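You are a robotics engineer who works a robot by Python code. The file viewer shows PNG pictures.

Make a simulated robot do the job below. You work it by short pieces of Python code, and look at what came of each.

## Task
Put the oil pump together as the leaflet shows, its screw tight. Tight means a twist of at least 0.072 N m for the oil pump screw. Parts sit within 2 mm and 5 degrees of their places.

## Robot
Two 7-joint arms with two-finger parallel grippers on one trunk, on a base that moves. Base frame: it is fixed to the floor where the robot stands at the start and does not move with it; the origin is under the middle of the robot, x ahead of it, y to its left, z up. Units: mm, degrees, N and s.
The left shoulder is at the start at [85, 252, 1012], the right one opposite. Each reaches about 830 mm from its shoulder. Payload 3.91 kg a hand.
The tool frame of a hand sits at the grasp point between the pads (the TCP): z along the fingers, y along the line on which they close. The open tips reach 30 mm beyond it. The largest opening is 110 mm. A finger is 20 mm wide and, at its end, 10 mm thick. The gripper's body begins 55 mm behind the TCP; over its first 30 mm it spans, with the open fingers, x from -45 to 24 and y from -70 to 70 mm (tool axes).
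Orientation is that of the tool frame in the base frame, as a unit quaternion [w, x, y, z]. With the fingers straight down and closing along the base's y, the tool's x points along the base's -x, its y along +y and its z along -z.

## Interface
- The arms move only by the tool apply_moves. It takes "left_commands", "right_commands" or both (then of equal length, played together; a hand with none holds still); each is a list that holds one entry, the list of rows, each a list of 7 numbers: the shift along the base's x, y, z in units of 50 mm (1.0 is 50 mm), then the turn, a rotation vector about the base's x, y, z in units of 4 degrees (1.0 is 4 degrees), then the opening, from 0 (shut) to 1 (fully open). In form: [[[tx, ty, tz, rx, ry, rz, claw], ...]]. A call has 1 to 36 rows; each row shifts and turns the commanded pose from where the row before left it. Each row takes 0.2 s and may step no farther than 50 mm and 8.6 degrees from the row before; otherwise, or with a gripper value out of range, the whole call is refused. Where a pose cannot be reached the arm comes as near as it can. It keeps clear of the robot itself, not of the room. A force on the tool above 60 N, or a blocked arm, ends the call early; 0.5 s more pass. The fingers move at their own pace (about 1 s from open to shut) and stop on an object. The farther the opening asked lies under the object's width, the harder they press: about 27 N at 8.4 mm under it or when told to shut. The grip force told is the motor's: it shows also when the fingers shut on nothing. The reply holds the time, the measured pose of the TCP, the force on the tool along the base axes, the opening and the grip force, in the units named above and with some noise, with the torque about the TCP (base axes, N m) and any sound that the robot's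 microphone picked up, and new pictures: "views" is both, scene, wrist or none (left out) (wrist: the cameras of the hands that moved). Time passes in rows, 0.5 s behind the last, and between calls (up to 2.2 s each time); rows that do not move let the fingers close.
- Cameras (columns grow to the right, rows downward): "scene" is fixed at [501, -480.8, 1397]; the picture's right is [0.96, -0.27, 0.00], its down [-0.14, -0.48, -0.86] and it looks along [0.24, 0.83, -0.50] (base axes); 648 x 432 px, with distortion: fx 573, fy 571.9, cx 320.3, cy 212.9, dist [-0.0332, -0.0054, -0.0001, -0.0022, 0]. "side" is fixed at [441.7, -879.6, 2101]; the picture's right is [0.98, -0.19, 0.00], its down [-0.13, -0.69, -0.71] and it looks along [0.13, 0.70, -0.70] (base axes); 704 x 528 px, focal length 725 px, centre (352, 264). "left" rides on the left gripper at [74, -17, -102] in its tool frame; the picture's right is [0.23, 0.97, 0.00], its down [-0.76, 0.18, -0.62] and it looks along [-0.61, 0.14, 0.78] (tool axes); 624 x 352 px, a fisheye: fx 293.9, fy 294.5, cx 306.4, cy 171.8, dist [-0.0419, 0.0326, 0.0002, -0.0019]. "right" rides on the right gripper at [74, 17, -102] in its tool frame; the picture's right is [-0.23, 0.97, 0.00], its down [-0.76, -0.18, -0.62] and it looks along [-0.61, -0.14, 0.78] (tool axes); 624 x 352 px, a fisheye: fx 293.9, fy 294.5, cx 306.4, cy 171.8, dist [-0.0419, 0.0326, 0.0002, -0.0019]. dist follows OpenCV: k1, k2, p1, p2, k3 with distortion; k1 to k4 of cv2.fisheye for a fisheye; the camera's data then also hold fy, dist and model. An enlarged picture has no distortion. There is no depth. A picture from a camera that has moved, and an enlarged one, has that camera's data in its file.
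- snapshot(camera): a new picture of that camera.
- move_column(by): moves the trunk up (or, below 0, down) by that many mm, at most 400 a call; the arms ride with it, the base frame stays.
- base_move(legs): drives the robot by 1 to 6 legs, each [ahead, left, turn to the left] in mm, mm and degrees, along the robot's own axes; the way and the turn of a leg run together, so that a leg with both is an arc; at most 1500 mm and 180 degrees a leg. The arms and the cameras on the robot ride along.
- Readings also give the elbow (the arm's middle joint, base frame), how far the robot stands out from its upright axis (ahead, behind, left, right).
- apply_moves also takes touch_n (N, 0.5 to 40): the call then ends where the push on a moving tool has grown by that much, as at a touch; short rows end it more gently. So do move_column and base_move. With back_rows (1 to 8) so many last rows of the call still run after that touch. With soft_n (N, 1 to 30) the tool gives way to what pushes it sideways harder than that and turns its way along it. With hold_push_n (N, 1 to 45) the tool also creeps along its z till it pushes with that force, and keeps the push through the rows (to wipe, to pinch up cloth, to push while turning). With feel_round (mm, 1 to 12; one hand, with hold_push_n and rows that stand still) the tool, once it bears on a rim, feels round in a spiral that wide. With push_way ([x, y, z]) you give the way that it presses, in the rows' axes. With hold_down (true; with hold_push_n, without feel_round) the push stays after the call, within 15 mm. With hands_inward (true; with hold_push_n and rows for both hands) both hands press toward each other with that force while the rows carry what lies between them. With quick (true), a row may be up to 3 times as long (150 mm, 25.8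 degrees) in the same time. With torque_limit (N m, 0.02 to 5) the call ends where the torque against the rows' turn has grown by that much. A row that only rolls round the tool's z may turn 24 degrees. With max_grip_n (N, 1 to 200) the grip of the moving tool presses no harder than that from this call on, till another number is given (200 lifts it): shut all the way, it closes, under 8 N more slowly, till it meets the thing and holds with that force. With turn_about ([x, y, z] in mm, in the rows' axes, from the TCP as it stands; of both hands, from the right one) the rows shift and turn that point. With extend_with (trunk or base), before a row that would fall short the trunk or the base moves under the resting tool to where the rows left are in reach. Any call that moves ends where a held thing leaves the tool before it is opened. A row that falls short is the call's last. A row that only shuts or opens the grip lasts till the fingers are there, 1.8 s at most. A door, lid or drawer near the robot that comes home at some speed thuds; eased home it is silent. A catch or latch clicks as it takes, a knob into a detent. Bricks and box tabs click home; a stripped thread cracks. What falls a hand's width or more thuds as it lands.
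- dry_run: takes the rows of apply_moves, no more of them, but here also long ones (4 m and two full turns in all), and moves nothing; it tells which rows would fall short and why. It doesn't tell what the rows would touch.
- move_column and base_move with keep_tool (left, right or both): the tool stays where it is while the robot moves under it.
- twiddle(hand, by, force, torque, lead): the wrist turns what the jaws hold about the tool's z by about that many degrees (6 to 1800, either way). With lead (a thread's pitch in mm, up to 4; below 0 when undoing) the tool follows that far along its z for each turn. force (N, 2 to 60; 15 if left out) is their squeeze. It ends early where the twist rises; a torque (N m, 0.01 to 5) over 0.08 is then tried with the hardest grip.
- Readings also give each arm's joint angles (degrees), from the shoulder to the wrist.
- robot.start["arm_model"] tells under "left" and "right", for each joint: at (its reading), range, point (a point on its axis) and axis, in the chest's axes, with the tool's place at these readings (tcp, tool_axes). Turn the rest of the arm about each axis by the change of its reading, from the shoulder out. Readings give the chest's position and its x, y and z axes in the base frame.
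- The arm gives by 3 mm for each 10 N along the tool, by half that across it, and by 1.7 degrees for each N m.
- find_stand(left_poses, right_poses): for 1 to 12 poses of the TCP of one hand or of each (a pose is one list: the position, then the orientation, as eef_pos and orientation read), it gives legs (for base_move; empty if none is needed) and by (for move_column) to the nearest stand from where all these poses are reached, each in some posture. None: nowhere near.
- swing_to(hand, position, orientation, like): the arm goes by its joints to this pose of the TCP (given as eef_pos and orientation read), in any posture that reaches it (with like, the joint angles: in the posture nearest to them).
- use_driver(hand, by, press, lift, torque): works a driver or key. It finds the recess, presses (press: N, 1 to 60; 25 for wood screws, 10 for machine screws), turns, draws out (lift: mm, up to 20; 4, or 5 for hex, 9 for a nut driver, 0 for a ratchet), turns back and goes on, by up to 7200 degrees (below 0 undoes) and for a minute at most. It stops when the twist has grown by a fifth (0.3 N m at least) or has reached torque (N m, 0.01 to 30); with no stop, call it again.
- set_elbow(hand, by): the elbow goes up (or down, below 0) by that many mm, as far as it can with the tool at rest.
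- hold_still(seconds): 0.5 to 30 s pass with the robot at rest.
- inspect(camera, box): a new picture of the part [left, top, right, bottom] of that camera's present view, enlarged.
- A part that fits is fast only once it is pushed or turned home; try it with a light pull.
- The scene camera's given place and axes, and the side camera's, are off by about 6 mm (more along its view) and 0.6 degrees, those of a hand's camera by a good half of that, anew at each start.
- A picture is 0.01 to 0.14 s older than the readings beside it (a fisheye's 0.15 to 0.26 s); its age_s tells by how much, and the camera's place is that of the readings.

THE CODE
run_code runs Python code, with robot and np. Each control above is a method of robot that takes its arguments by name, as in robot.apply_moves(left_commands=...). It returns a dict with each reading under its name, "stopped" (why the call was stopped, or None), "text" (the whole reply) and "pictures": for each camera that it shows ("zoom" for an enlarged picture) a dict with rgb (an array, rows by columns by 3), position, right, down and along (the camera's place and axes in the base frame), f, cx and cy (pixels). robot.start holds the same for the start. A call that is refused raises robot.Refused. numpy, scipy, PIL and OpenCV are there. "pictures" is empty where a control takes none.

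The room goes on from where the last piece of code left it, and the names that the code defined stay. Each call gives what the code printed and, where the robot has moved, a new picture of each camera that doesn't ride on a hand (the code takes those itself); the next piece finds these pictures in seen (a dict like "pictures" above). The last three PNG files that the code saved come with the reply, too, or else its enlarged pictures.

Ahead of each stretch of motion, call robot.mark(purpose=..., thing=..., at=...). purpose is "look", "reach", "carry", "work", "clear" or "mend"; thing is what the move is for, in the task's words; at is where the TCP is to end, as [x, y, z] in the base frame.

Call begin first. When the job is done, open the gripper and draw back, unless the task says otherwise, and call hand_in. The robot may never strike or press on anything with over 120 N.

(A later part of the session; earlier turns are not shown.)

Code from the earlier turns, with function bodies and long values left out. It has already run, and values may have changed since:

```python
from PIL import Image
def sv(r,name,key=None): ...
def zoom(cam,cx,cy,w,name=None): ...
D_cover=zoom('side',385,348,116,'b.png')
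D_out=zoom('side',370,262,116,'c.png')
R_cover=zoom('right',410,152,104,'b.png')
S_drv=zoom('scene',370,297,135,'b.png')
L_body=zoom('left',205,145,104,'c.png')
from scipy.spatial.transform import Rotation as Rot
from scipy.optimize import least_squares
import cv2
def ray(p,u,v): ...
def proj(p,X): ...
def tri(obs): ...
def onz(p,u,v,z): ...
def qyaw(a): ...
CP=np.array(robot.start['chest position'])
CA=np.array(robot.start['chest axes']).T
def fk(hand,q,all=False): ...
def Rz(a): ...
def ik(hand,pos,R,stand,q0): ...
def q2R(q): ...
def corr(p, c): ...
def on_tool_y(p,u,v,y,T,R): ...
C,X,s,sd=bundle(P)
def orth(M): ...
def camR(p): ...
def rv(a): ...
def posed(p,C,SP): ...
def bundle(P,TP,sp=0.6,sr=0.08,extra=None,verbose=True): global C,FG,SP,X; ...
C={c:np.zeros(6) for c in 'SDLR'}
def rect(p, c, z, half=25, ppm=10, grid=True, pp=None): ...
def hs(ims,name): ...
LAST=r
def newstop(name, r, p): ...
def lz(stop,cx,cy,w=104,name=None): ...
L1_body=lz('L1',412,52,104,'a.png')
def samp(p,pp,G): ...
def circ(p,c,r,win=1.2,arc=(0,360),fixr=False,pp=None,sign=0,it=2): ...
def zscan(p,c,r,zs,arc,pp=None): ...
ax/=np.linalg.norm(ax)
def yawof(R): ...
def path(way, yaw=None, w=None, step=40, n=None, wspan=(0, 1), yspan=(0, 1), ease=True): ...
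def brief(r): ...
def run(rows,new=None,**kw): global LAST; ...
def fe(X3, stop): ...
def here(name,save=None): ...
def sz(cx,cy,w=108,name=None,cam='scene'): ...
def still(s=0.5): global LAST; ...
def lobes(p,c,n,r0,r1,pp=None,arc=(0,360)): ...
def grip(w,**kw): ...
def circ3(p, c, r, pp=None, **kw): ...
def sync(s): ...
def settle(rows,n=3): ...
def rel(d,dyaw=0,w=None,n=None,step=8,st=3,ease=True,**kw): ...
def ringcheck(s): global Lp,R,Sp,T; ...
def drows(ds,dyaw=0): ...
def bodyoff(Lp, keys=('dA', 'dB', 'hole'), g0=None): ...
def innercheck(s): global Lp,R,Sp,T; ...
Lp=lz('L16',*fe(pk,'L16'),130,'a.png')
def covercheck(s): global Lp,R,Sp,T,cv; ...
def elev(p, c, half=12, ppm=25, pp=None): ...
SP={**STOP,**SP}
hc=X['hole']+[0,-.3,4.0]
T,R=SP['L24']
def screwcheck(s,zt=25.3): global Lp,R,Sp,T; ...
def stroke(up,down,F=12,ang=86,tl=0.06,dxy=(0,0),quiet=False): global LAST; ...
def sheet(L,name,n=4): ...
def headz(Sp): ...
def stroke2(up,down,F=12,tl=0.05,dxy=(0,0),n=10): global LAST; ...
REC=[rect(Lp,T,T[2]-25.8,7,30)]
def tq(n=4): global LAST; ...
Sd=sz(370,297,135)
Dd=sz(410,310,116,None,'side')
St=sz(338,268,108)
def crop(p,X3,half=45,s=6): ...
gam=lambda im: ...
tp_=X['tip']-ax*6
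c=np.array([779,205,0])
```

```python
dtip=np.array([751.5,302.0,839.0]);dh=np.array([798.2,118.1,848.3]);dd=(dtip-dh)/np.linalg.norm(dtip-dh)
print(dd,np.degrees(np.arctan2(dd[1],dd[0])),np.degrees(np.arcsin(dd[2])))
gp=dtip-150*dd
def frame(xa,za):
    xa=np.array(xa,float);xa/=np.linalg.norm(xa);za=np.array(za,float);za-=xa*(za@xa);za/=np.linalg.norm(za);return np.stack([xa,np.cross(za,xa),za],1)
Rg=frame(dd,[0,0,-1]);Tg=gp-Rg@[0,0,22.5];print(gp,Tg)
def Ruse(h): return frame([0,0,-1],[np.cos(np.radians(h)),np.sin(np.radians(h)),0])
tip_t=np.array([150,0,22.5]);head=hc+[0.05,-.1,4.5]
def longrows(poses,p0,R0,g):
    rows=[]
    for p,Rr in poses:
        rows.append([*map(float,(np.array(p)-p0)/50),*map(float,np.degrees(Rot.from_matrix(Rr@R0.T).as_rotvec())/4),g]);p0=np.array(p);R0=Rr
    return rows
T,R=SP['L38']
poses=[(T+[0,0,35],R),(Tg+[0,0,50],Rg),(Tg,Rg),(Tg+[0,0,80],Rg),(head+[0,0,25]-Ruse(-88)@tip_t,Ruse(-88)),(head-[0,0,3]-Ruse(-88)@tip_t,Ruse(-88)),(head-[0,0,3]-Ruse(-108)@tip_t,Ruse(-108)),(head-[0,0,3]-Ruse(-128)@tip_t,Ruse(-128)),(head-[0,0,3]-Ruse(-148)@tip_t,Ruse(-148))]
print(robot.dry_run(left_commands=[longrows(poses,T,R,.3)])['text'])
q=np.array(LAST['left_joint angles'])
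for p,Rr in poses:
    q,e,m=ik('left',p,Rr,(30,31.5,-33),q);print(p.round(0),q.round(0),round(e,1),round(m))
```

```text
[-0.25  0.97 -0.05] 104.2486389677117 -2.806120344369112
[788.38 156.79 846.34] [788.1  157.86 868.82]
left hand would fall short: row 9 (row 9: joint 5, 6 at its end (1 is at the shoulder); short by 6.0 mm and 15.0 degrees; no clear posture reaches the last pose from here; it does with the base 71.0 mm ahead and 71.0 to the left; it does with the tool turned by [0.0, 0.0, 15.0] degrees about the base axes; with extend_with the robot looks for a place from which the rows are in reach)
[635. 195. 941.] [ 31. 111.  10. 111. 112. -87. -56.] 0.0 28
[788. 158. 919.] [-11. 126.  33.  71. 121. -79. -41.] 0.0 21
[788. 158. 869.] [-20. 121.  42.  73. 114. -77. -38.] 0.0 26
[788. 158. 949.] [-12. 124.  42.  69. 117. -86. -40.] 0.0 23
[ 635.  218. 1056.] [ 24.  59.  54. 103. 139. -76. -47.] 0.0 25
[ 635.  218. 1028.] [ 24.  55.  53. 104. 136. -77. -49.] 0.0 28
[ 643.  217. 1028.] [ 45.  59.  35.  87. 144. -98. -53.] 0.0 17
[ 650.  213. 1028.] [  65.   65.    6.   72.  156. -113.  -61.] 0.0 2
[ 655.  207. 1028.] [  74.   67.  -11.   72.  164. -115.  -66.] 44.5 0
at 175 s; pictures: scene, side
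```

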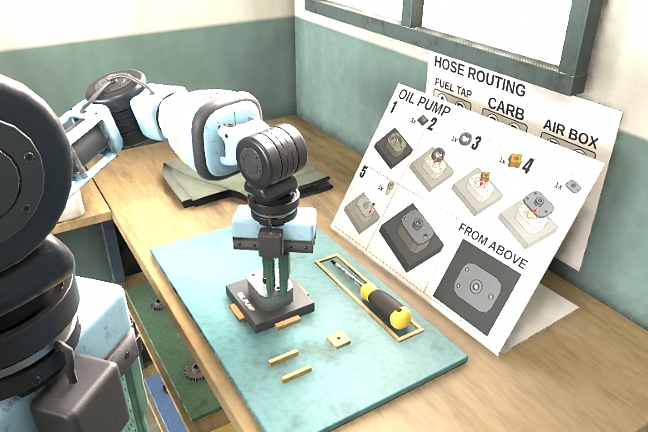

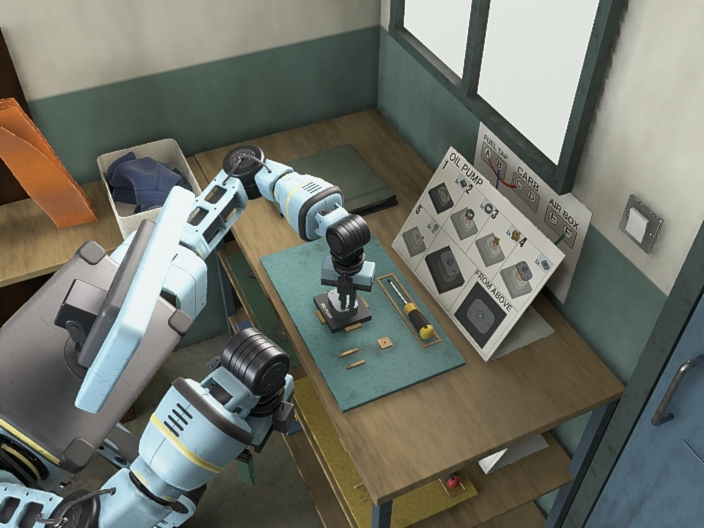

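```python
from scipy.spatial.transform import Slerp
def chaikin(pts):
    pts=np.array(pts,float)
    for _ in range(3):
        if len(pts)>2:
            q=[pts[0]]
            for i in range(len(pts)-1):
                a,b=pts[i],pts[i+1]
                if i>0:q.append(.75*a+.25*b)
                if i<len(pts)-2:q.append(.25*a+.75*b)
            pts=np.array(q+[pts[-1]])
    return pts
def path6(p0,R0,way,R1,w0,w1,step=35,rspan=(0,1),wspan=(0,1),n=None):
    pts=chaikin([p0]+list(way));s=np.r_[0,np.cumsum(np.linalg.norm(np.diff(pts,axis=0),axis=1))]
    rvv=Rot.from_matrix(R1@R0.T).as_rotvec();ang=np.degrees(np.linalg.norm(rvv))
    n=n or int(max(1,np.ceil(1.5*s[-1]/step),np.ceil(1.5*ang/8.3/(rspan[1]-rspan[0]))))
    t=np.linspace(0,1,n+1);e=lambda t:t*t*(3-2*t);sp=lambda a:np.clip((t-a[0])/(a[1]-a[0]),0,1)
    Q=np.stack([np.interp(e(t)*s[-1],s,pts[:,i]) for i in range(3)],1);A=e(sp(rspan));W=w0+(w1-w0)*sp(wspan)
    rows=[[*map(float,(Q[i+1]-Q[i])/50),*map(float,np.degrees(rvv)*(A[i+1]-A[i])/4),float(np.clip(W[i+1]/110,0,1))] for i in range(n)]
    return rows,[(Q[i],Rot.from_rotvec(rvv*A[i]).as_matrix()@R0) for i in range(1,n+1)]
T,R=SP['L38'];T=np.array([635.5,194.8,907.0])
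robot.mark(purpose='clear',thing='oil pump screw',at=[635.5,195,907])
grip(14)
robot.mark(purpose='reach',thing='screwdriver',at=list(map(float,Tg)))
rows,ps=path6(T,R,[T+[0,0,42],Tg+[0,0,75],Tg+[0,0,34]],Rg,14,52,rspan=(.25,.95),wspan=(.35,.8),step=32)
print(np.array([p for p,_ in ps]).T.round(0),[round(r[6]*110) for r in rows])
run(settle(rows,4),{'p':ps[-1][0],'w':52});here('L39','c.png')
L39p=lz('L39',*fe(gp,'L39'),200,'a.png');S39=sz(274,285,108,'b.png')
```

```text
t 176.2 stop None pos [635.2, 195.2, 905.6] cmd [635.7  195.19 908.46] yaw -111.44 tilt [-0.    0.41] F [-0.4, 0.7, 0.2] T [0.0, -0.04, 0.01] w 13.7 g 0.2
   q [25.3, 104.0, 14.6, 112.9, 104.3, -89.1, -52.7] chest [88.2, -6.5, 1025.2] fk [635.28 194.08 906.4 ] [-273.0, 241.0]
   >> left_mean force: [-0.12, -0.02, 0.0]
   >> right_mean force: [-0.21, 0.06, 0.02]
   >> left joints allow a turn about the tool's z of: [120.0, -250.0]
[[636. 637. 654. 681. 712. 742. 770. 787. 788. 788.]
 [195. 195. 190. 184. 176. 169. 162. 158. 158. 158.]
 [913. 929. 943. 946. 946. 944. 939. 925. 909. 903.]] [14, 14, 14, 18, 27, 35, 44, 52, 52, 52]
t 179.1 stop None pos [789.2, 158.1, 902.1] cmd [788.1  157.86 902.82] yaw -76.27 tilt [ 0.9  -2.75] F [0.1, -0.4, 0.1] T [-0.01, 0.02, -0.01] w 51.8 g 0.0
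   q [-9.9, 127.6, 27.0, 72.3, 124.4, -74.6, -42.2] chest [88.2, -6.5, 1025.2] fk [788.82 156.94 903.1 ] [-273.0, 241.0]
   >> left_mean force: [0.17, -0.23, -0.06]
   >> right_mean force: [0.41, 0.04, -0.26]
   >> left joints allow a turn about the tool's z of: [130.0, -230.0]
L39 [789.2, 158.1, 902.1] [788.09 157.97 903.12] [ 0.01 -0.02 -0.06]
at 179 s; pictures: scene, side, c.png, a.png, b.png
```

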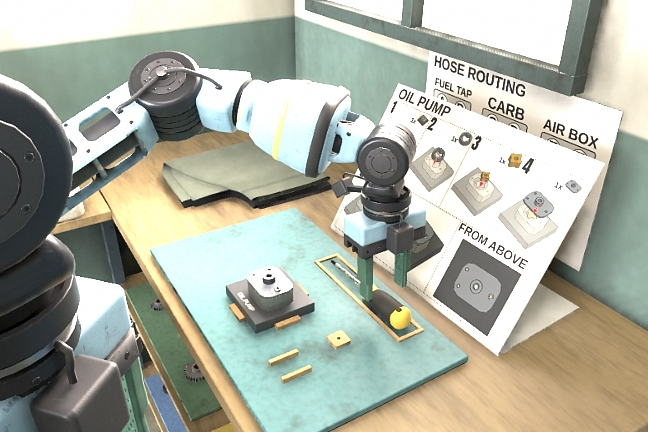

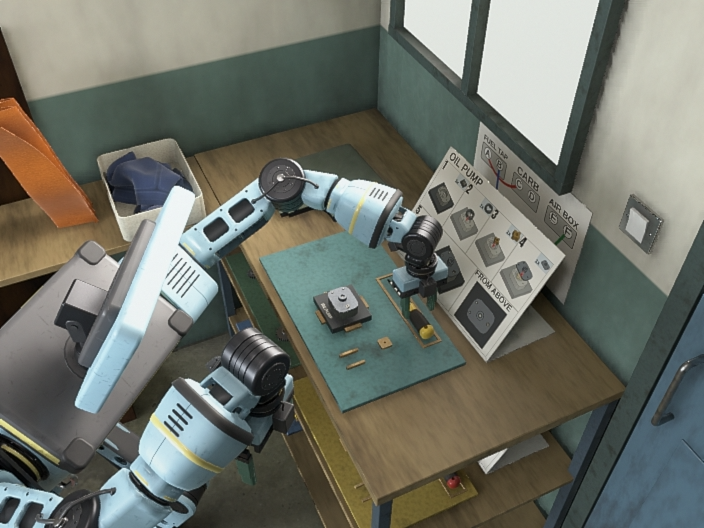

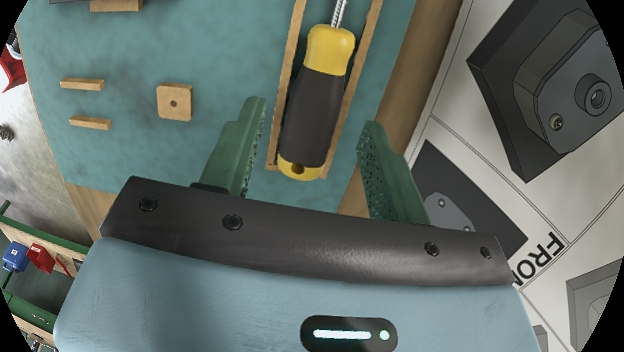

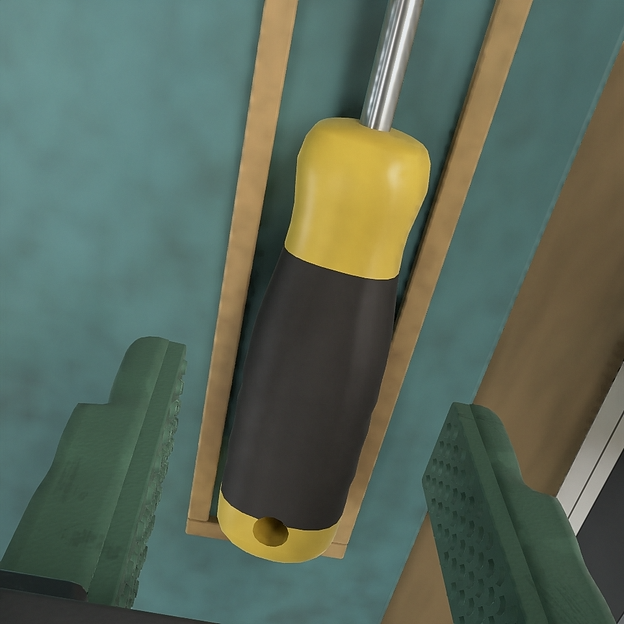

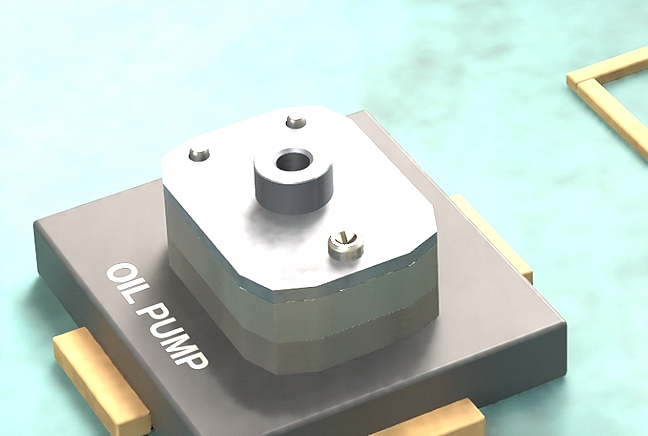

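```python
def toolrect(p,T,R,z,x0=-60,x1=90,hy=30,ppm=8):
    pp=posed(p,C,SP);xs=x0+(np.arange((x1-x0)*ppm)+.5)/ppm;ys=-hy+(np.arange(2*hy*ppm)+.5)/ppm
    G=np.stack(list(np.meshgrid(xs,ys))+[np.full((len(ys),len(xs)),float(z))],-1)@R.T+T
    uv=proj(pp,G).astype(np.float32)-.5;im=cv2.remap(p['rgb'],uv[...,0],uv[...,1],cv2.INTER_CUBIC).copy()
    for x in range(x0,x1,10):
        for y in range(-hy,hy,5): cv2.circle(im,((x-x0)*ppm,(y+hy)*ppm),3 if x==0 and y==0 else 1,(255,0,0),-1)
    return im
T,R=SP['L39'];print(R.T@(gp-T),R.T@(dtip-T))
Image.fromarray(toolrect(L39p,T,R,(R.T@(gp-T))[2])).save('a.png')
print('hang',tri([(posed(S_drv,C,SP),460,278),(posed(D_cover,C,SP),597,139),(posed(R_cover,C,SP),408,506),(posed(L39p,C,SP),270.5,531)]))
# shaft line from the silhouettes' middles
def plane(p,a,b):
    pp=posed(p,C,SP);o,d1=ray(pp,*a);_,d2=ray(pp,*b);n=np.cross(d1,d2);return o,n/np.linalg.norm(n)
pl=[plane(L39p,(407,2),(376,125)),plane(S_drv,(160,63),(282,163)),plane(Dd,(237,102),(329,229)),plane(L1_body,(476,587),(411,622))]
def f(x):
    a=np.array([x[0],302,x[1]]);b=np.array([x[2],205,x[3]])
    r=[]
    for (o,n),ys in zip(pl,[(235,205),(287,205),(287,205),(287,265)]):
        for y in ys: r.append(n@(a+(b-a)*(y-302)/(205-302)-o))
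    return r
s=least_squares(f,[751.5,839,776,844]);print(s.x,s.fun)
D39=sz(343,305,116,None,'side')
hs([rect(S39,head,head[2],8,30),rect(D39,head,head[2],8,30)],'b.png')
```

```text
[ 1.69 -0.77 56.25] [151.68  -2.04  56.04]
hang (array([798.11, 118.16, 863.99]), array([0.09, 0.08, 0.29, 0.34]))
[755.02 834.14 778.2  843.27] [-0.17  0.2   0.22  0.22  0.32 -0.13 -0.03 -0.61]
at 179 s; pictures: a.png, b.png
```

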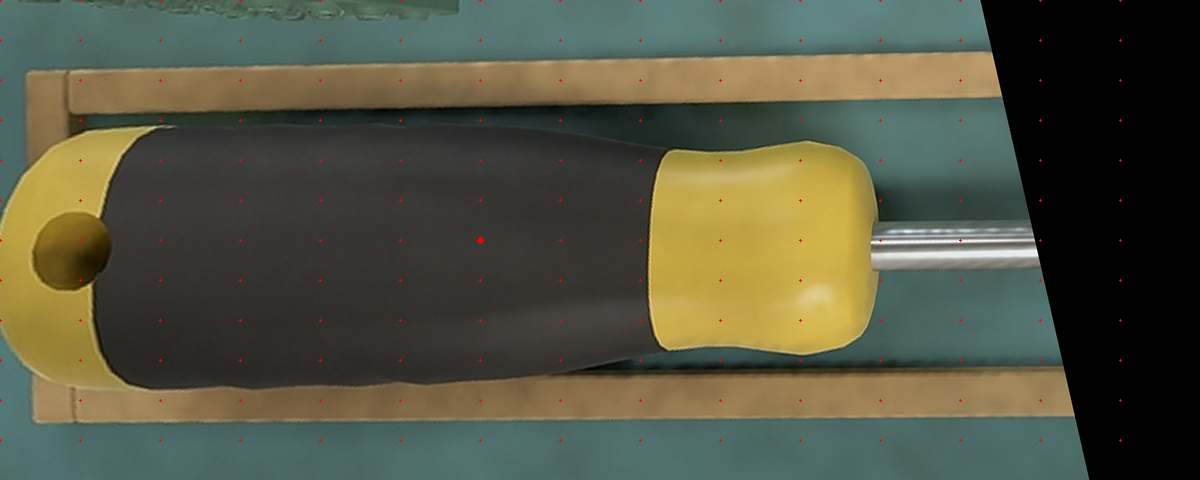

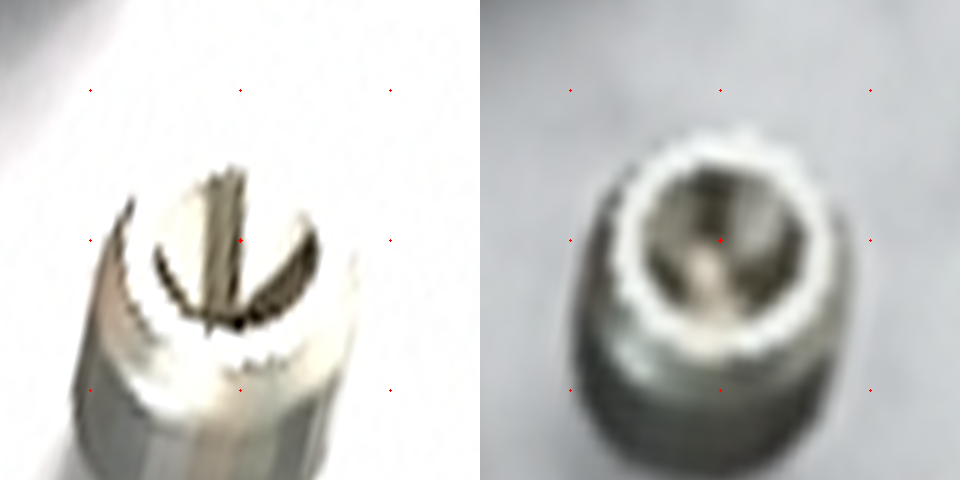

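```python
T,R=SP['L39'];Tg2=T+R@[-6,1.6,33.5]
rows,ps=path6(T,R,[Tg2],Rz(.5)@R,52,46,step=14)
run(settle(rows,1),{'p':Tg2,'w':46});grip(0);still(.5);here('L40','c.png');T,R=SP['L40'];PICK=(T.copy(),R.copy(),LAST)
L40p=lz('L40',315,100,200,'b.png');S40=sz(338,268,108);D40=sz(395,290,116,None,'side')
Image.fromarray(toolrect(L40p,T,R,22.7)).save('a.png')
hs([gam(crop(p,tp_,36,6)) for p in (St,S40,D40)],'b.png')
print(R.T@(X['tip']-T))
```

```text
t 180.6 stop None pos [792.7, 151.5, 868.7] cmd [792.15 150.99 869.46] yaw -75.79 tilt [ 0.89 -2.58] F [-0.2, -0.2, -0.2] T [0.01, -0.02, 0.02] w 45.9 g 0.1
   q [-14.5, 128.0, 27.5, 72.2, 124.3, -70.6, -41.3] chest [88.2, -6.5, 1025.2] fk [792.29 150.43 868.59] [-273.0, 241.0]
   >> left joints allow a turn about the tool's z of: [130.0, -230.0]
t 181.1 stop None pos [792.8, 151.5, 868.7] cmd [792.15 150.99 869.46] yaw -75.63 tilt [ 0.99 -2.65] F [0.3, 0.0, 0.2] T [0.04, 0.0, -0.01] w 32.4 g 27.1
   q [-14.5, 128.0, 27.5, 72.1, 124.4, -70.6, -41.4] chest [88.2, -6.5, 1025.2] fk [792.6  150.49 868.88] [-273.0, 241.0]
   >> left_mean force: [-0.06, 0.05, 0.26]
   >> right_mean force: [0.02, -0.09, -0.26]
   >> left joints allow a turn about the tool's z of: [130.0, -230.0]
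t 181.6 stop None pos [792.8, 151.5, 868.7] cmd [792.15 150.99 869.46] yaw -75.70 tilt [ 0.99 -2.65] F [0.8, -0.2, -0.2] T [0.01, 0.01, -0.02] w 32.4 g 26.5
   q [-14.5, 128.0, 27.5, 72.1, 124.4, -70.6, -41.4] chest [88.2, -6.5, 1025.2] fk [792.6  150.52 868.88] [-273.0, 241.0]
   >> left_mean force: [-0.03, -0.12, 0.44]
   >> right_mean force: [0.19, -0.38, -0.35]
L40 [792.8, 151.5, 868.7] [791.22 152.04 870.47] [ 0.06 -0.05 -0.11]
[157.    -0.31  24.02]
at 182 s; pictures: scene, side, c.png, a.png, b.png
```

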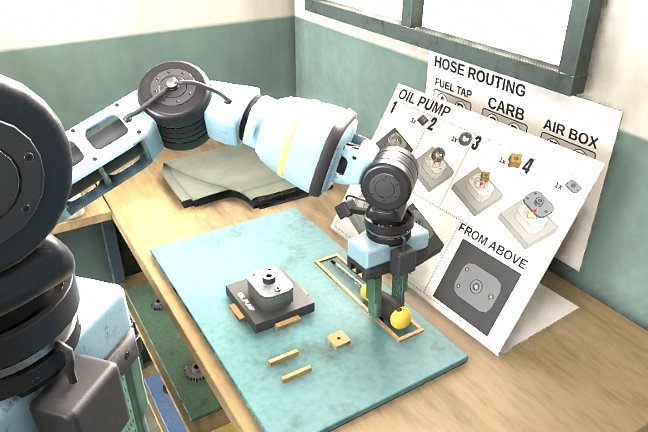

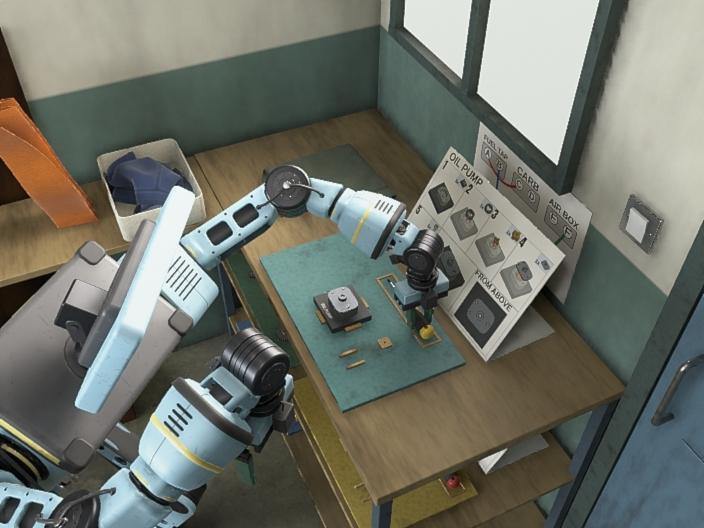

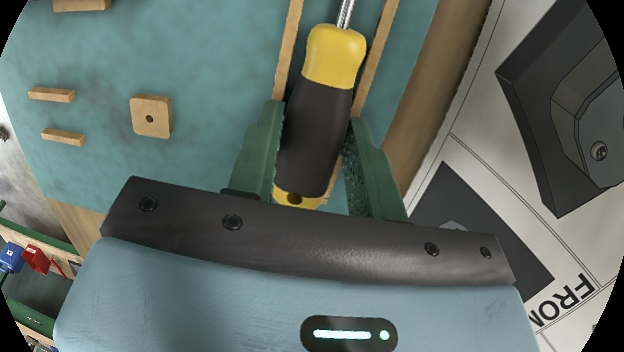

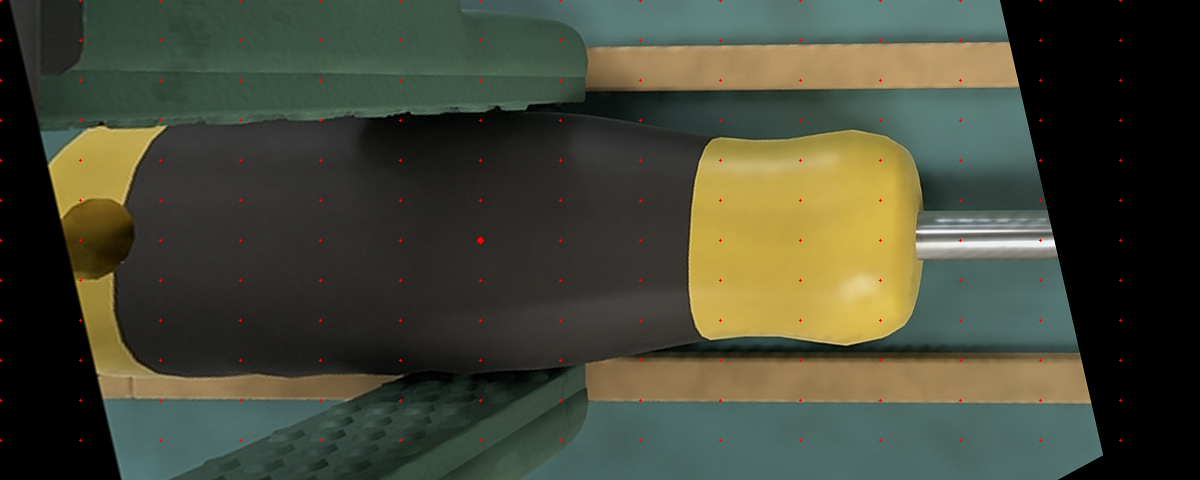

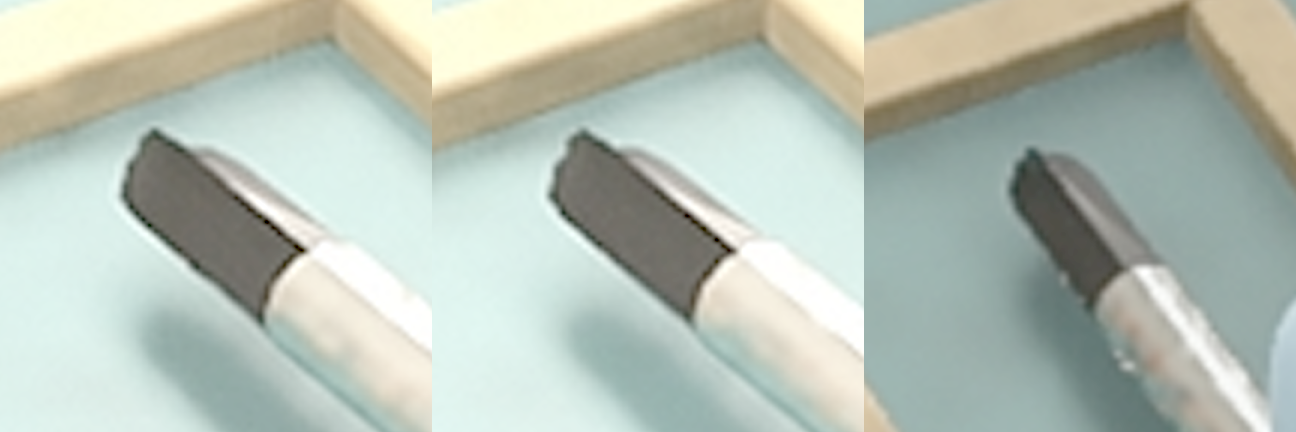

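```python
tip_t=np.array([156.8,-.3,23.7]);axis_t=np.array([156.8,-.3,1.0]);axis_t/=np.linalg.norm(axis_t)
Ft=frame(axis_t,[0,0,1])
def Ru(h): return Ruse(h)@Ft.T
T,R=SP['L40'];H0=-87.5
Tu=head+[0,0,12]-Ru(H0)@tip_t
rows,ps=path6(T,R,[T+[0,0,120],Tu+[35,-15,25],Tu],Ru(H0),0,0,rspan=(.2,.95),step=30)
def minnorm(q,poses):
    Rb=Rz(-33);tb=np.array([30,31.5,0]);out=[];q=np.array(q,float)
    for p,Rr in poses:
        pc=CA.T@(Rb.T@(p-tb)-CP);Rc=CA.T@Rb.T@Rr
        def e(q):
            a,b=fk('left',q);return np.r_[a-pc,200*cv2.Rodrigues(b@Rc.T)[0].ravel()]
        for _ in range(4):
            e0=e(q);J=np.stack([(e(q+np.eye(7)[i]*.1)-e0)/.1 for i in range(7)],1);q=q-np.linalg.pinv(J)@e0
        out.append((q.copy(),Rb@(CP+CA@fk('left',q,True)[2][3])+tb))
    return out
print(LAST['left_elbow'])
for (p,Rr),(q,el) in zip(ps,minnorm(LAST['left_joint angles'],ps)): print(p.round(0),'tip',(p+Rr@tip_t).round(0),'cam',(p+Rr@[100,-17,-102]).round(0),'elbow',el.round(0),q.round(0))
print(robot.dry_run(left_commands=[rows])['text'])
```

```text
[530.3, 307.5, 1134.6]
[792. 152. 871.] tip [753. 302. 840.] cam [749. 249. 968.] elbow [ 529.  310. 1134.] [-14. 128.  27.  72. 124. -71. -41.]
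[792. 152. 877.] tip [753. 302. 845.] cam [749. 249. 974.] elbow [ 528.  310. 1136.] [-13. 128.  28.  72. 124. -72. -41.]
[792. 152. 885.] tip [753. 302. 854.] cam [749. 249. 982.] elbow [ 527.  311. 1139.] [-13. 128.  28.  72. 125. -73. -42.]
[792. 152. 896.] tip [753. 302. 865.] cam [749. 249. 993.] elbow [ 525.  310. 1143.] [-12. 128.  28.  71. 125. -74. -42.]
[792. 152. 910.] tip [753. 302. 877.] cam [ 749.  250. 1006.] elbow [ 523.  311. 1147.] [-11. 129.  28.  71. 125. -75. -42.]
[792. 152. 925.] tip [754. 301. 887.] cam [ 749.  253. 1018.] elbow [ 519.  317. 1150.] [ -9. 128.  29.  70. 126. -77. -43.]
[790. 152. 942.] tip [754. 299. 895.] cam [ 747.  259. 1028.] elbow [ 514.  327. 1151.] [ -7. 126.  30.  70. 127. -77. -44.]
[787. 154. 960.] tip [753. 297. 901.] cam [ 744.  268. 1037.] elbow [ 507.  342. 1150.] [ -4. 124.  31.  71. 128. -77. -45.]
[781. 157. 979.] tip [749. 293. 905.] cam [ 738.  278. 1042.] elbow [ 498.  362. 1144.] [ -1. 120.  32.  73. 130. -77. -46.]
[770. 161. 995.] tip [741. 288. 905.] cam [ 728.  290. 1044.] elbow [ 486.  386. 1133.] [  3. 115.  33.  75. 131. -77. -47.]
[ 757.  166. 1011.] tip [732. 282. 905.] cam [ 716.  301. 1041.] elbow [ 474.  411. 1115.] [  8. 109.  34.  79. 131. -77. -47.]
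[ 742.  173. 1024.] tip [721. 273. 903.] cam [ 703.  310. 1036.] elbow [ 462.  433. 1088.] [ 13. 103.  35.  82. 132. -77. -47.]
[ 727.  179. 1035.] tip [710. 262. 901.] cam [ 690.  318. 1027.] elbow [ 451.  451. 1055.] [ 17.  96.  37.  86. 132. -77. -46.]
[ 711.  186. 1045.] tip [698. 250. 901.] cam [ 677.  322. 1018.] elbow [ 442.  461. 1019.] [ 21.  89.  39.  89. 132. -78. -46.]
[ 696.  192. 1054.] tip [687. 238. 903.] cam [ 664.  325. 1009.] elbow [434. 465. 983.] [ 24.  82.  42.  92. 132. -78. -45.]
[ 682.  198. 1061.] tip [675. 226. 905.] cam [653. 325. 999.] elbow [427. 465. 950.] [ 26.  76.  45.  95. 133. -78. -44.]
[ 668.  204. 1065.] tip [664. 215. 907.] cam [641. 324. 990.] elbow [420. 461. 921.] [ 26.  71.  48.  97. 134. -78. -44.]
[ 656.  209. 1063.] tip [654. 206. 905.] cam [631. 322. 978.] elbow [412. 457. 895.] [ 27.  66.  50. 100. 134. -77. -44.]
[ 647.  213. 1059.] tip [646. 199. 901.] cam [624. 320. 965.] elbow [404. 451. 874.] [ 27.  62.  51. 101. 135. -77. -45.]
[ 640.  216. 1054.] tip [641. 195. 897.] cam [619. 319. 956.] elbow [398. 447. 860.] [ 27.  59.  52. 103. 136. -77. -46.]
[ 636.  217. 1051.] tip [637. 195. 894.] cam [615. 319. 952.] elbow [394. 445. 854.] [ 26.  58.  53. 103. 136. -77. -46.]
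[ 635.  218. 1050.] tip [636. 195. 893.] cam [613. 320. 951.] elbow [393. 445. 853.] [ 26.  57.  53. 104. 136. -77. -45.]
every row is in reach
at 182 s; pictures: scene, side
```

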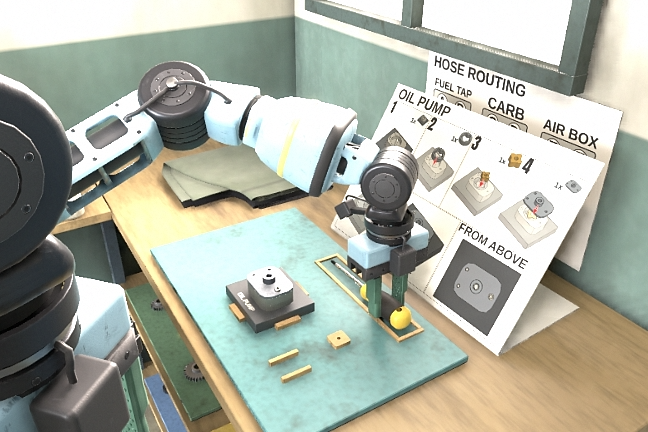

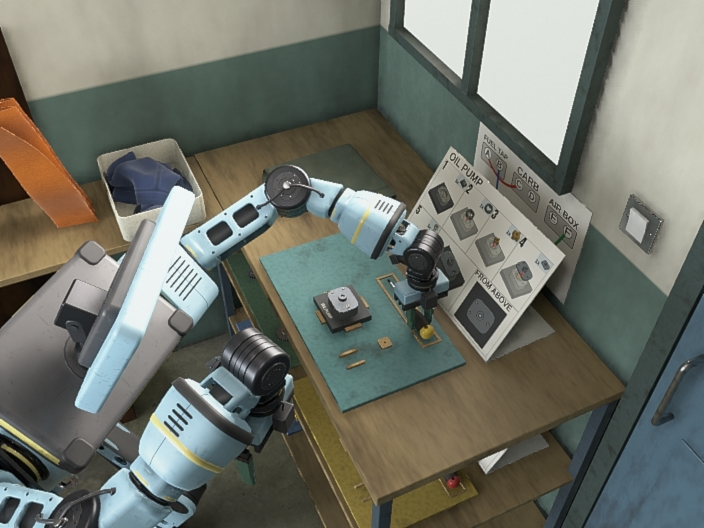

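```python
Sall=dict(seen['side']);Sall['cam']='D'
e1=onz(posed(Sall,C,SP),241,247,824);e2=onz(posed(Sall,C,SP),371,497,824);print('bench edge',e1,e2)
en=np.array([np.cos(np.radians(15)),np.sin(np.radians(15)),0]);e0=(e1@en+e2@en)/2;print(e1@en,e2@en)
def clear(pts):
    d=[]
    for a,b in zip(pts[:-1],pts[1:]):
        for t in np.linspace(0,1,12):
            p=a+(b-a)*t;d.append(np.hypot(max(e0-p@en,0),max(p[2]-832,0)))
    return min(d)
def ik_el(p,Rr,ze,q0):
    Rb=Rz(-33);tb=np.array([30,31.5,0]);pc=CA.T@(Rb.T@(p-tb)-CP);Rc=CA.T@Rb.T@Rr
    def f(q):
        a,b,pts=fk('left',q,True);return np.r_[a-pc,200*cv2.Rodrigues(b@Rc.T)[0].ravel(),(CP+CA@pts[3])[2]-ze]
    s=least_squares(f,q0);pts=[Rb@(CP+CA@x)+tb for x in fk('left',s.x,True)[2]]
    return s.x,pts[3],clear([pts[1],pts[3],pts[5]])
for h in (-88,-100,-112,-124):
    for ze in (850,890,930,970):
        q,el,c=ik_el(head-[0,0,3]-Ru(h)@tip_t,Ru(h),ze,[30,60,45,95,140,-85,-50]);print(h,el.round(0),q.round(0),'clear',round(c))
```

```text
bench edge [411.22 493.01 824.  ] [ 603.57 -237.66  824.  ]
524.8102856566449 521.4966943018367
-88 [386. 448. 850.] [ 24.  57.  53. 104. 137. -77. -49.] clear 38
-88 [366. 479. 890.] [  7.  62.  59. 103. 147. -70. -57.] clear 74
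-88 [353. 499. 930.] [-11.  66.  67. 103. 157. -66. -66.] clear 111
-88 [345. 510. 970.] [-31.  69.  79. 103. 167. -63. -75.] clear 148
-100 [427. 419. 850.] [ 40.  57.  42.  94. 139. -91. -49.] clear 18
-100 [406. 458. 890.] [ 24.  65.  45.  94. 150. -84. -59.] clear 59
-100 [393. 481. 930.] [  5.  71.  53.  94. 159. -80. -68.] clear 100
-100 [385. 494. 970.] [-19.  75.  68.  94. 169. -78. -76.] clear 140
-112 [470. 374. 850.] [  58.   53.   33.   84.  138. -107.  -46.] clear 18
-112 [446. 428. 890.] [ 44.  65.  29.  84. 151. -98. -58.] clear 58
-112 [433. 455. 930.] [ 31.  73.  29.  84. 160. -94. -68.] clear 98
-112 [424. 471. 970.] [ 10.  80.  40.  84. 170. -91. -77.] clear 138
-124 [516. 291. 852.] [  78.   41.   35.   76.  131. -126.  -34.] clear 20
-124 [483. 388. 890.] [  64.   61.   16.   75.  150. -112.  -55.] clear 58
-124 [470. 423. 930.] [  59.   71.    5.   75.  161. -107.  -66.] clear 98
-124 [461. 442. 970.] [  60.   80.   -8.   75.  170. -105.  -76.] clear 138
at 182 s; pictures: none, as the robot has not moved
```

```python
CR,CPS=rows,ps
robot.mark(purpose='carry',thing='screwdriver',at=list(map(float,Tu)))
r=run(CR[:15],{'p':CPS[14][0]});print(r['left_elbow'])
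```

```text
t 185.1 stop None pos [694.4, 191.8, 1053.5] cmd [ 696.35  191.9  1054.18] yaw -79.95 tilt [  4.83 -51.49] F [0.1, 0.0, -2.1] T [0.02, -0.05, 0.01] w 32.4 g 27.3
   q [24.6, 80.9, 42.4, 92.9, 130.7, -78.1, -43.6] chest [88.3, -6.5, 1025.2] fk [ 693.94  191.09 1054.16] [-273.0, 241.0]
   >> left joints allow a turn about the tool's z of: [130.0, -220.0]
[432.3, 465.3, 975.0]
at 185 s; pictures: scene, side
```

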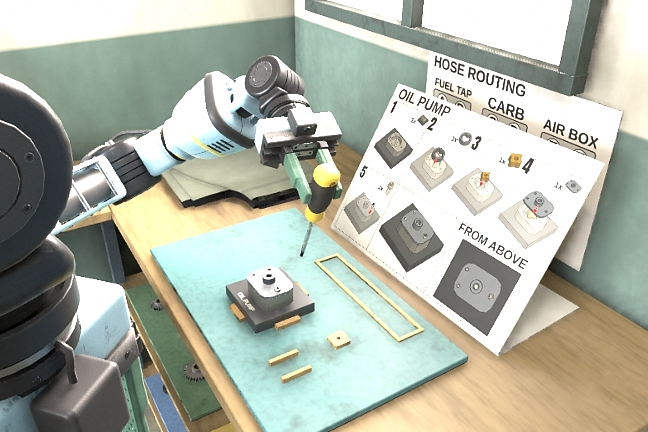

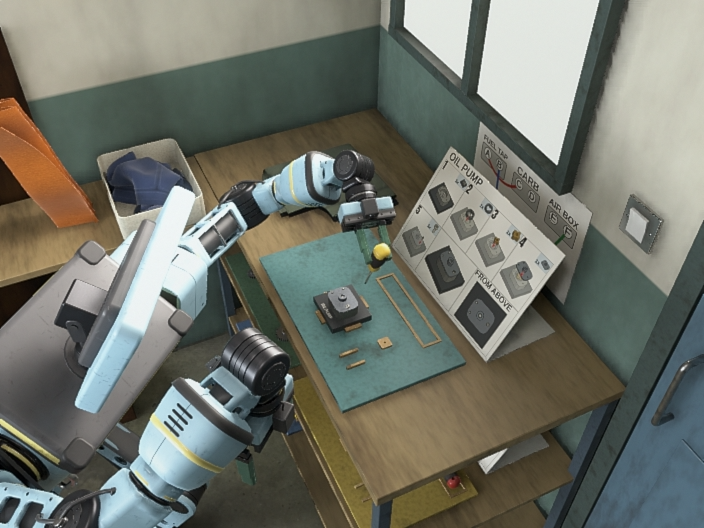

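```python
rest=CPS[15:]+[(head-[0,0,3]-Ru(h)@tip_t,Ru(h)) for h in np.arange(-87.5,-125,-6)]
for by in (80,100,120):
    q,el,c=ik_el(*CPS[14],975+by,LAST['left_joint angles']);print(by,q.round(0),el.round(0))
    o_=minnorm(q,rest)
    for i in (6,7,9,11,13): print('   ',o_[i][0].round(0),o_[i][1].round(0))
```

```text
80 [ 86.  99. -36.  92. 150. -68. -58.] [ 408.  481. 1055.]
    [102. 113. -70. 104. 189. -62. -93.] [ 336.  512. 1063.]
    [102. 113. -72. 104. 190. -62. -96.] [ 337.  512. 1061.]
    [101. 105. -69.  94. 186. -76. -93.] [ 377.  498. 1047.]
    [101.  97. -65.  84. 182. -90. -89.] [ 417.  478. 1029.]
    [ 103.   88.  -62.   75.  179. -103.  -85.] [ 456.  450. 1011.]
100 [ 75. 103. -30.  92. 156. -66. -62.] [ 403.  480. 1075.]
    [ 98. 114. -67. 104. 192. -63. -95.] [ 336.  510. 1072.]
    [ 98. 113. -70. 104. 192. -63. -98.] [ 337.  510. 1070.]
    [ 97. 106. -66.  94. 188. -77. -94.] [ 377.  498. 1054.]
    [ 97.  97. -61.  84. 183. -90. -90.] [ 417.  478. 1032.]
    [  99.   88.  -58.   75.  178. -103.  -85.] [ 456.  450. 1010.]
120 [ 68. 106. -26.  92. 161. -64. -66.] [ 398.  478. 1095.]
    [ 95. 114. -66. 104. 193. -63. -97.] [ 336.  509. 1078.]
    [ 96. 114. -68. 104. 194. -63. -99.] [ 337.  509. 1076.]
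    [ 94. 106. -64.  94. 189. -77. -95.] [ 377.  497. 1058.]
    [ 94.  97. -59.  84. 183. -90. -90.] [ 417.  478. 1034.]
    [  96.   87.  -55.   75.  178. -103.  -85.] [ 456.  450. 1009.]
at 185 s; pictures: none, as the robot has not moved
```

```python
for k in (16,17):
    pre=minnorm(LAST['left_joint angles'],CPS[15:k+1]);q0,el0=pre[-1];print(k,q0.round(0),el0.round(0),ik_el(*CPS[k],el0[2],q0)[2])
    for by in (45,60,75):
        q=q0
        for z in np.linspace(0,by,5)[1:]: q,el,c=ik_el(*CPS[k],el0[2]+z,q)
        print(' ',by,q.round(0),el.round(0))
        o_=minnorm(q,rest[k-14:])
        for i in (-8,-7,-5,-3,-1): print('      ',o_[i][0].round(0),o_[i][1].round(0))
```

```text
16 [ 27.  70.  48.  97. 133. -78. -44.] [420. 461. 920.] 88.17062388162708
  45 [ -4.  76.  67.  97. 145. -70. -53.] [399. 485. 965.]
       [ -2.  66.  65. 104. 152. -67. -60.] [362. 491. 915.]
       [ -2.  64.  63. 104. 152. -67. -62.] [357. 491. 910.]
       [  1.  72.  55.  94. 161. -79. -69.] [390. 484. 936.]
       [  3.  81.  46.  84. 171. -91. -78.] [422. 473. 976.]
       [  -0.   93.   36.   75.  183. -103.  -89.] [ 455.  451. 1029.]
  60 [-17.  77.  77.  97. 149. -69. -56.] [393. 491. 980.]
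       [-15.  68.  72. 104. 159. -65. -66.] [354. 501. 942.]
       [-15.  67.  70. 104. 159. -65. -68.] [350. 502. 938.]
       [-13.  74.  64.  94. 166. -78. -74.] [385. 492. 960.]
       [-13.  83.  58.  84. 174. -90. -81.] [420. 476. 990.]
       [ -15.   93.   52.   75.  181. -103.  -88.] [ 455.  451. 1024.]
  75 [-31.  78.  88.  97. 153. -67. -59.] [388. 495. 995.]
       [-29.  69.  80. 104. 165. -63. -72.] [347. 509. 968.]
       [-29.  68.  78. 104. 166. -63. -74.] [344. 509. 965.]
       [-28.  76.  74.  94. 171. -77. -79.] [381. 496. 981.]
       [-28.  84.  71.  84. 176. -90. -83.] [ 419.  477. 1000.]
       [ -30.   92.   68.   75.  181. -103.  -87.] [ 455.  451. 1020.]
17 [ 27.  65.  50. 100. 134. -77. -44.] [412. 456. 894.] 62.572077132696634
  45 [  2.  72.  63. 100. 146. -70. -53.] [389. 485. 939.]
       [  3.  65.  62. 104. 149. -69. -57.] [366. 485. 904.]
       [  3.  63.  61. 104. 149. -69. -59.] [361. 485. 898.]
       [  7.  70.  52.  94. 158. -80. -67.] [393. 479. 925.]
       [ 10.  80.  41.  84. 169. -91. -76.] [423. 471. 968.]
       [   7.   94.   28.   75.  183. -103.  -90.] [ 454.  451. 1034.]
  60 [ -8.  73.  70. 100. 150. -68. -57.] [383. 491. 954.]
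       [ -6.  66.  67. 104. 154. -66. -62.] [359. 495. 924.]
       [ -7.  65.  65. 104. 154. -66. -64.] [354. 495. 919.]
       [ -4.  73.  58.  94. 163. -78. -71.] [388. 487. 945.]
       [ -3.  82.  50.  84. 172. -90. -79.] [421. 474. 982.]
       [  -6.   93.   42.   75.  182. -103.  -89.] [ 455.  451. 1027.]
  75 [-18.  74.  77. 100. 154. -66. -60.] [378. 497. 969.]
       [-17.  68.  73. 104. 160. -65. -66.] [353. 503. 945.]
       [-17.  67.  71. 104. 160. -65. -69.] [349. 503. 941.]
       [-15.  74.  65.  94. 167. -77. -75.] [384. 493. 963.]
       [-15.  83.  59.  84. 174. -90. -81.] [420. 476. 992.]
       [ -17.   93.   54.   75.  181. -103.  -88.] [ 455.  451. 1023.]
at 185 s; pictures: none, as the robot has not moved
```

```python
r=run(CR[15:17],{'p':CPS[16][0]});print(r['left_elbow'])
r=robot.set_elbow(hand='left',by=float(963-r['left_elbow'][2]));LAST=r;brief(r);print(r['left_elbow'])
o_=minnorm(r['left_joint angles'],CPS[17:]);print(o_[-1])
if o_[-1][1][2]>890 and not r['stopped']:
    T=np.array(r['left_eef_pos']);R=q2R(r['left_orientation'])
    rows,ps=path6(T,R,[CPS[18][0]+[0,0,4],Tu],Ru(H0),0,0,step=12)
    print([(p+Rr@tip_t).round(0) for p,Rr in ps])
    r=run(settle(rows,4),{'p':Tu});print(r['left_elbow'])
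    here('L41');T,R=SP['L41'];print('tip',T+R@tip_t-head,'axis',np.degrees(R@axis_t)[:2])
    L41p=lz('L41',315,100,200);S41=sz(274,280,108,'b.png');D41=sz(345,295,116,None,'side')
    Image.fromarray(toolrect(L41p,T,R,22.7)).save('a.png')
    hs([elev(p,head+[0,0,14],20,16) for p in (S41,D41)],'c.png')
```

```text
t 186.0 stop None pos [666.5, 203.7, 1064.0] cmd [ 667.94  203.87 1064.73] yaw -80.80 tilt [  3.88 -55.83] F [-0.3, -0.3, -1.0] T [0.05, -0.01, -0.01] w 32.4 g 27.2
   q [27.0, 69.7, 48.0, 98.0, 132.7, -77.7, -43.0] chest [88.3, -6.5, 1025.2] fk [ 666.41  202.59 1065.17] [-273.0, 241.0]
   >> left joints allow a turn about the tool's z of: [140.0, -230.0]
[418.2, 461.8, 918.3]
t 187.2 stop None pos [666.6, 203.6, 1063.7] cmd [ 667.94  203.87 1064.73] yaw -80.34 tilt [  3.86 -55.8 ] F [-0.2, 0.1, -0.5] T [0.03, 0.01, 0.0] w 32.4 g 26.8
   q [-0.3, 75.3, 64.7, 97.9, 143.3, -70.7, -51.1] chest [88.2, -6.4, 1025.3] fk [ 666.84  202.84 1064.39] [-273.0, 241.0]
[401.3, 488.8, 956.4]
(array([  1.92,  64.8 ,  62.68, 103.65, 150.04, -68.39, -57.83]), array([365.23, 486.48, 906.99]))
[array([659., 212., 905.]), array([652., 208., 904.]), array([643., 203., 901.]), array([638., 198., 896.]), array([636., 195., 893.])]
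t 189.3 stop None pos [635.0, 218.4, 1050.0] cmd [ 634.76  218.03 1050.21] yaw -133.83 tilt [  2.35 -57.25] F [-0.3, -0.5, -1.5] T [0.03, 0.03, -0.02] w 32.4 g 27.1
   q [3.5, 64.3, 61.7, 103.8, 149.3, -68.7, -57.4] chest [88.2, -6.4, 1025.3] fk [ 634.49  216.6  1050.31] [-273.0, 241.0]
   >> left_mean force: [-0.21, 0.06, -0.69]
   >> right_mean force: [0.17, 0.15, 0.01]
   >> left joints allow a turn about the tool's z of: [140.0, -240.0]
[368.7, 486.0, 902.8]
L41 [635.0, 218.4, 1050.0] [ 635.62  219.69 1050.28] [ 0.05 -0.11  0.01]
tip [ 0.54  0.4  12.02] axis [ 0.02 -0.22]
at 189 s; pictures: scene, side, b.png, a.png, c.png
```

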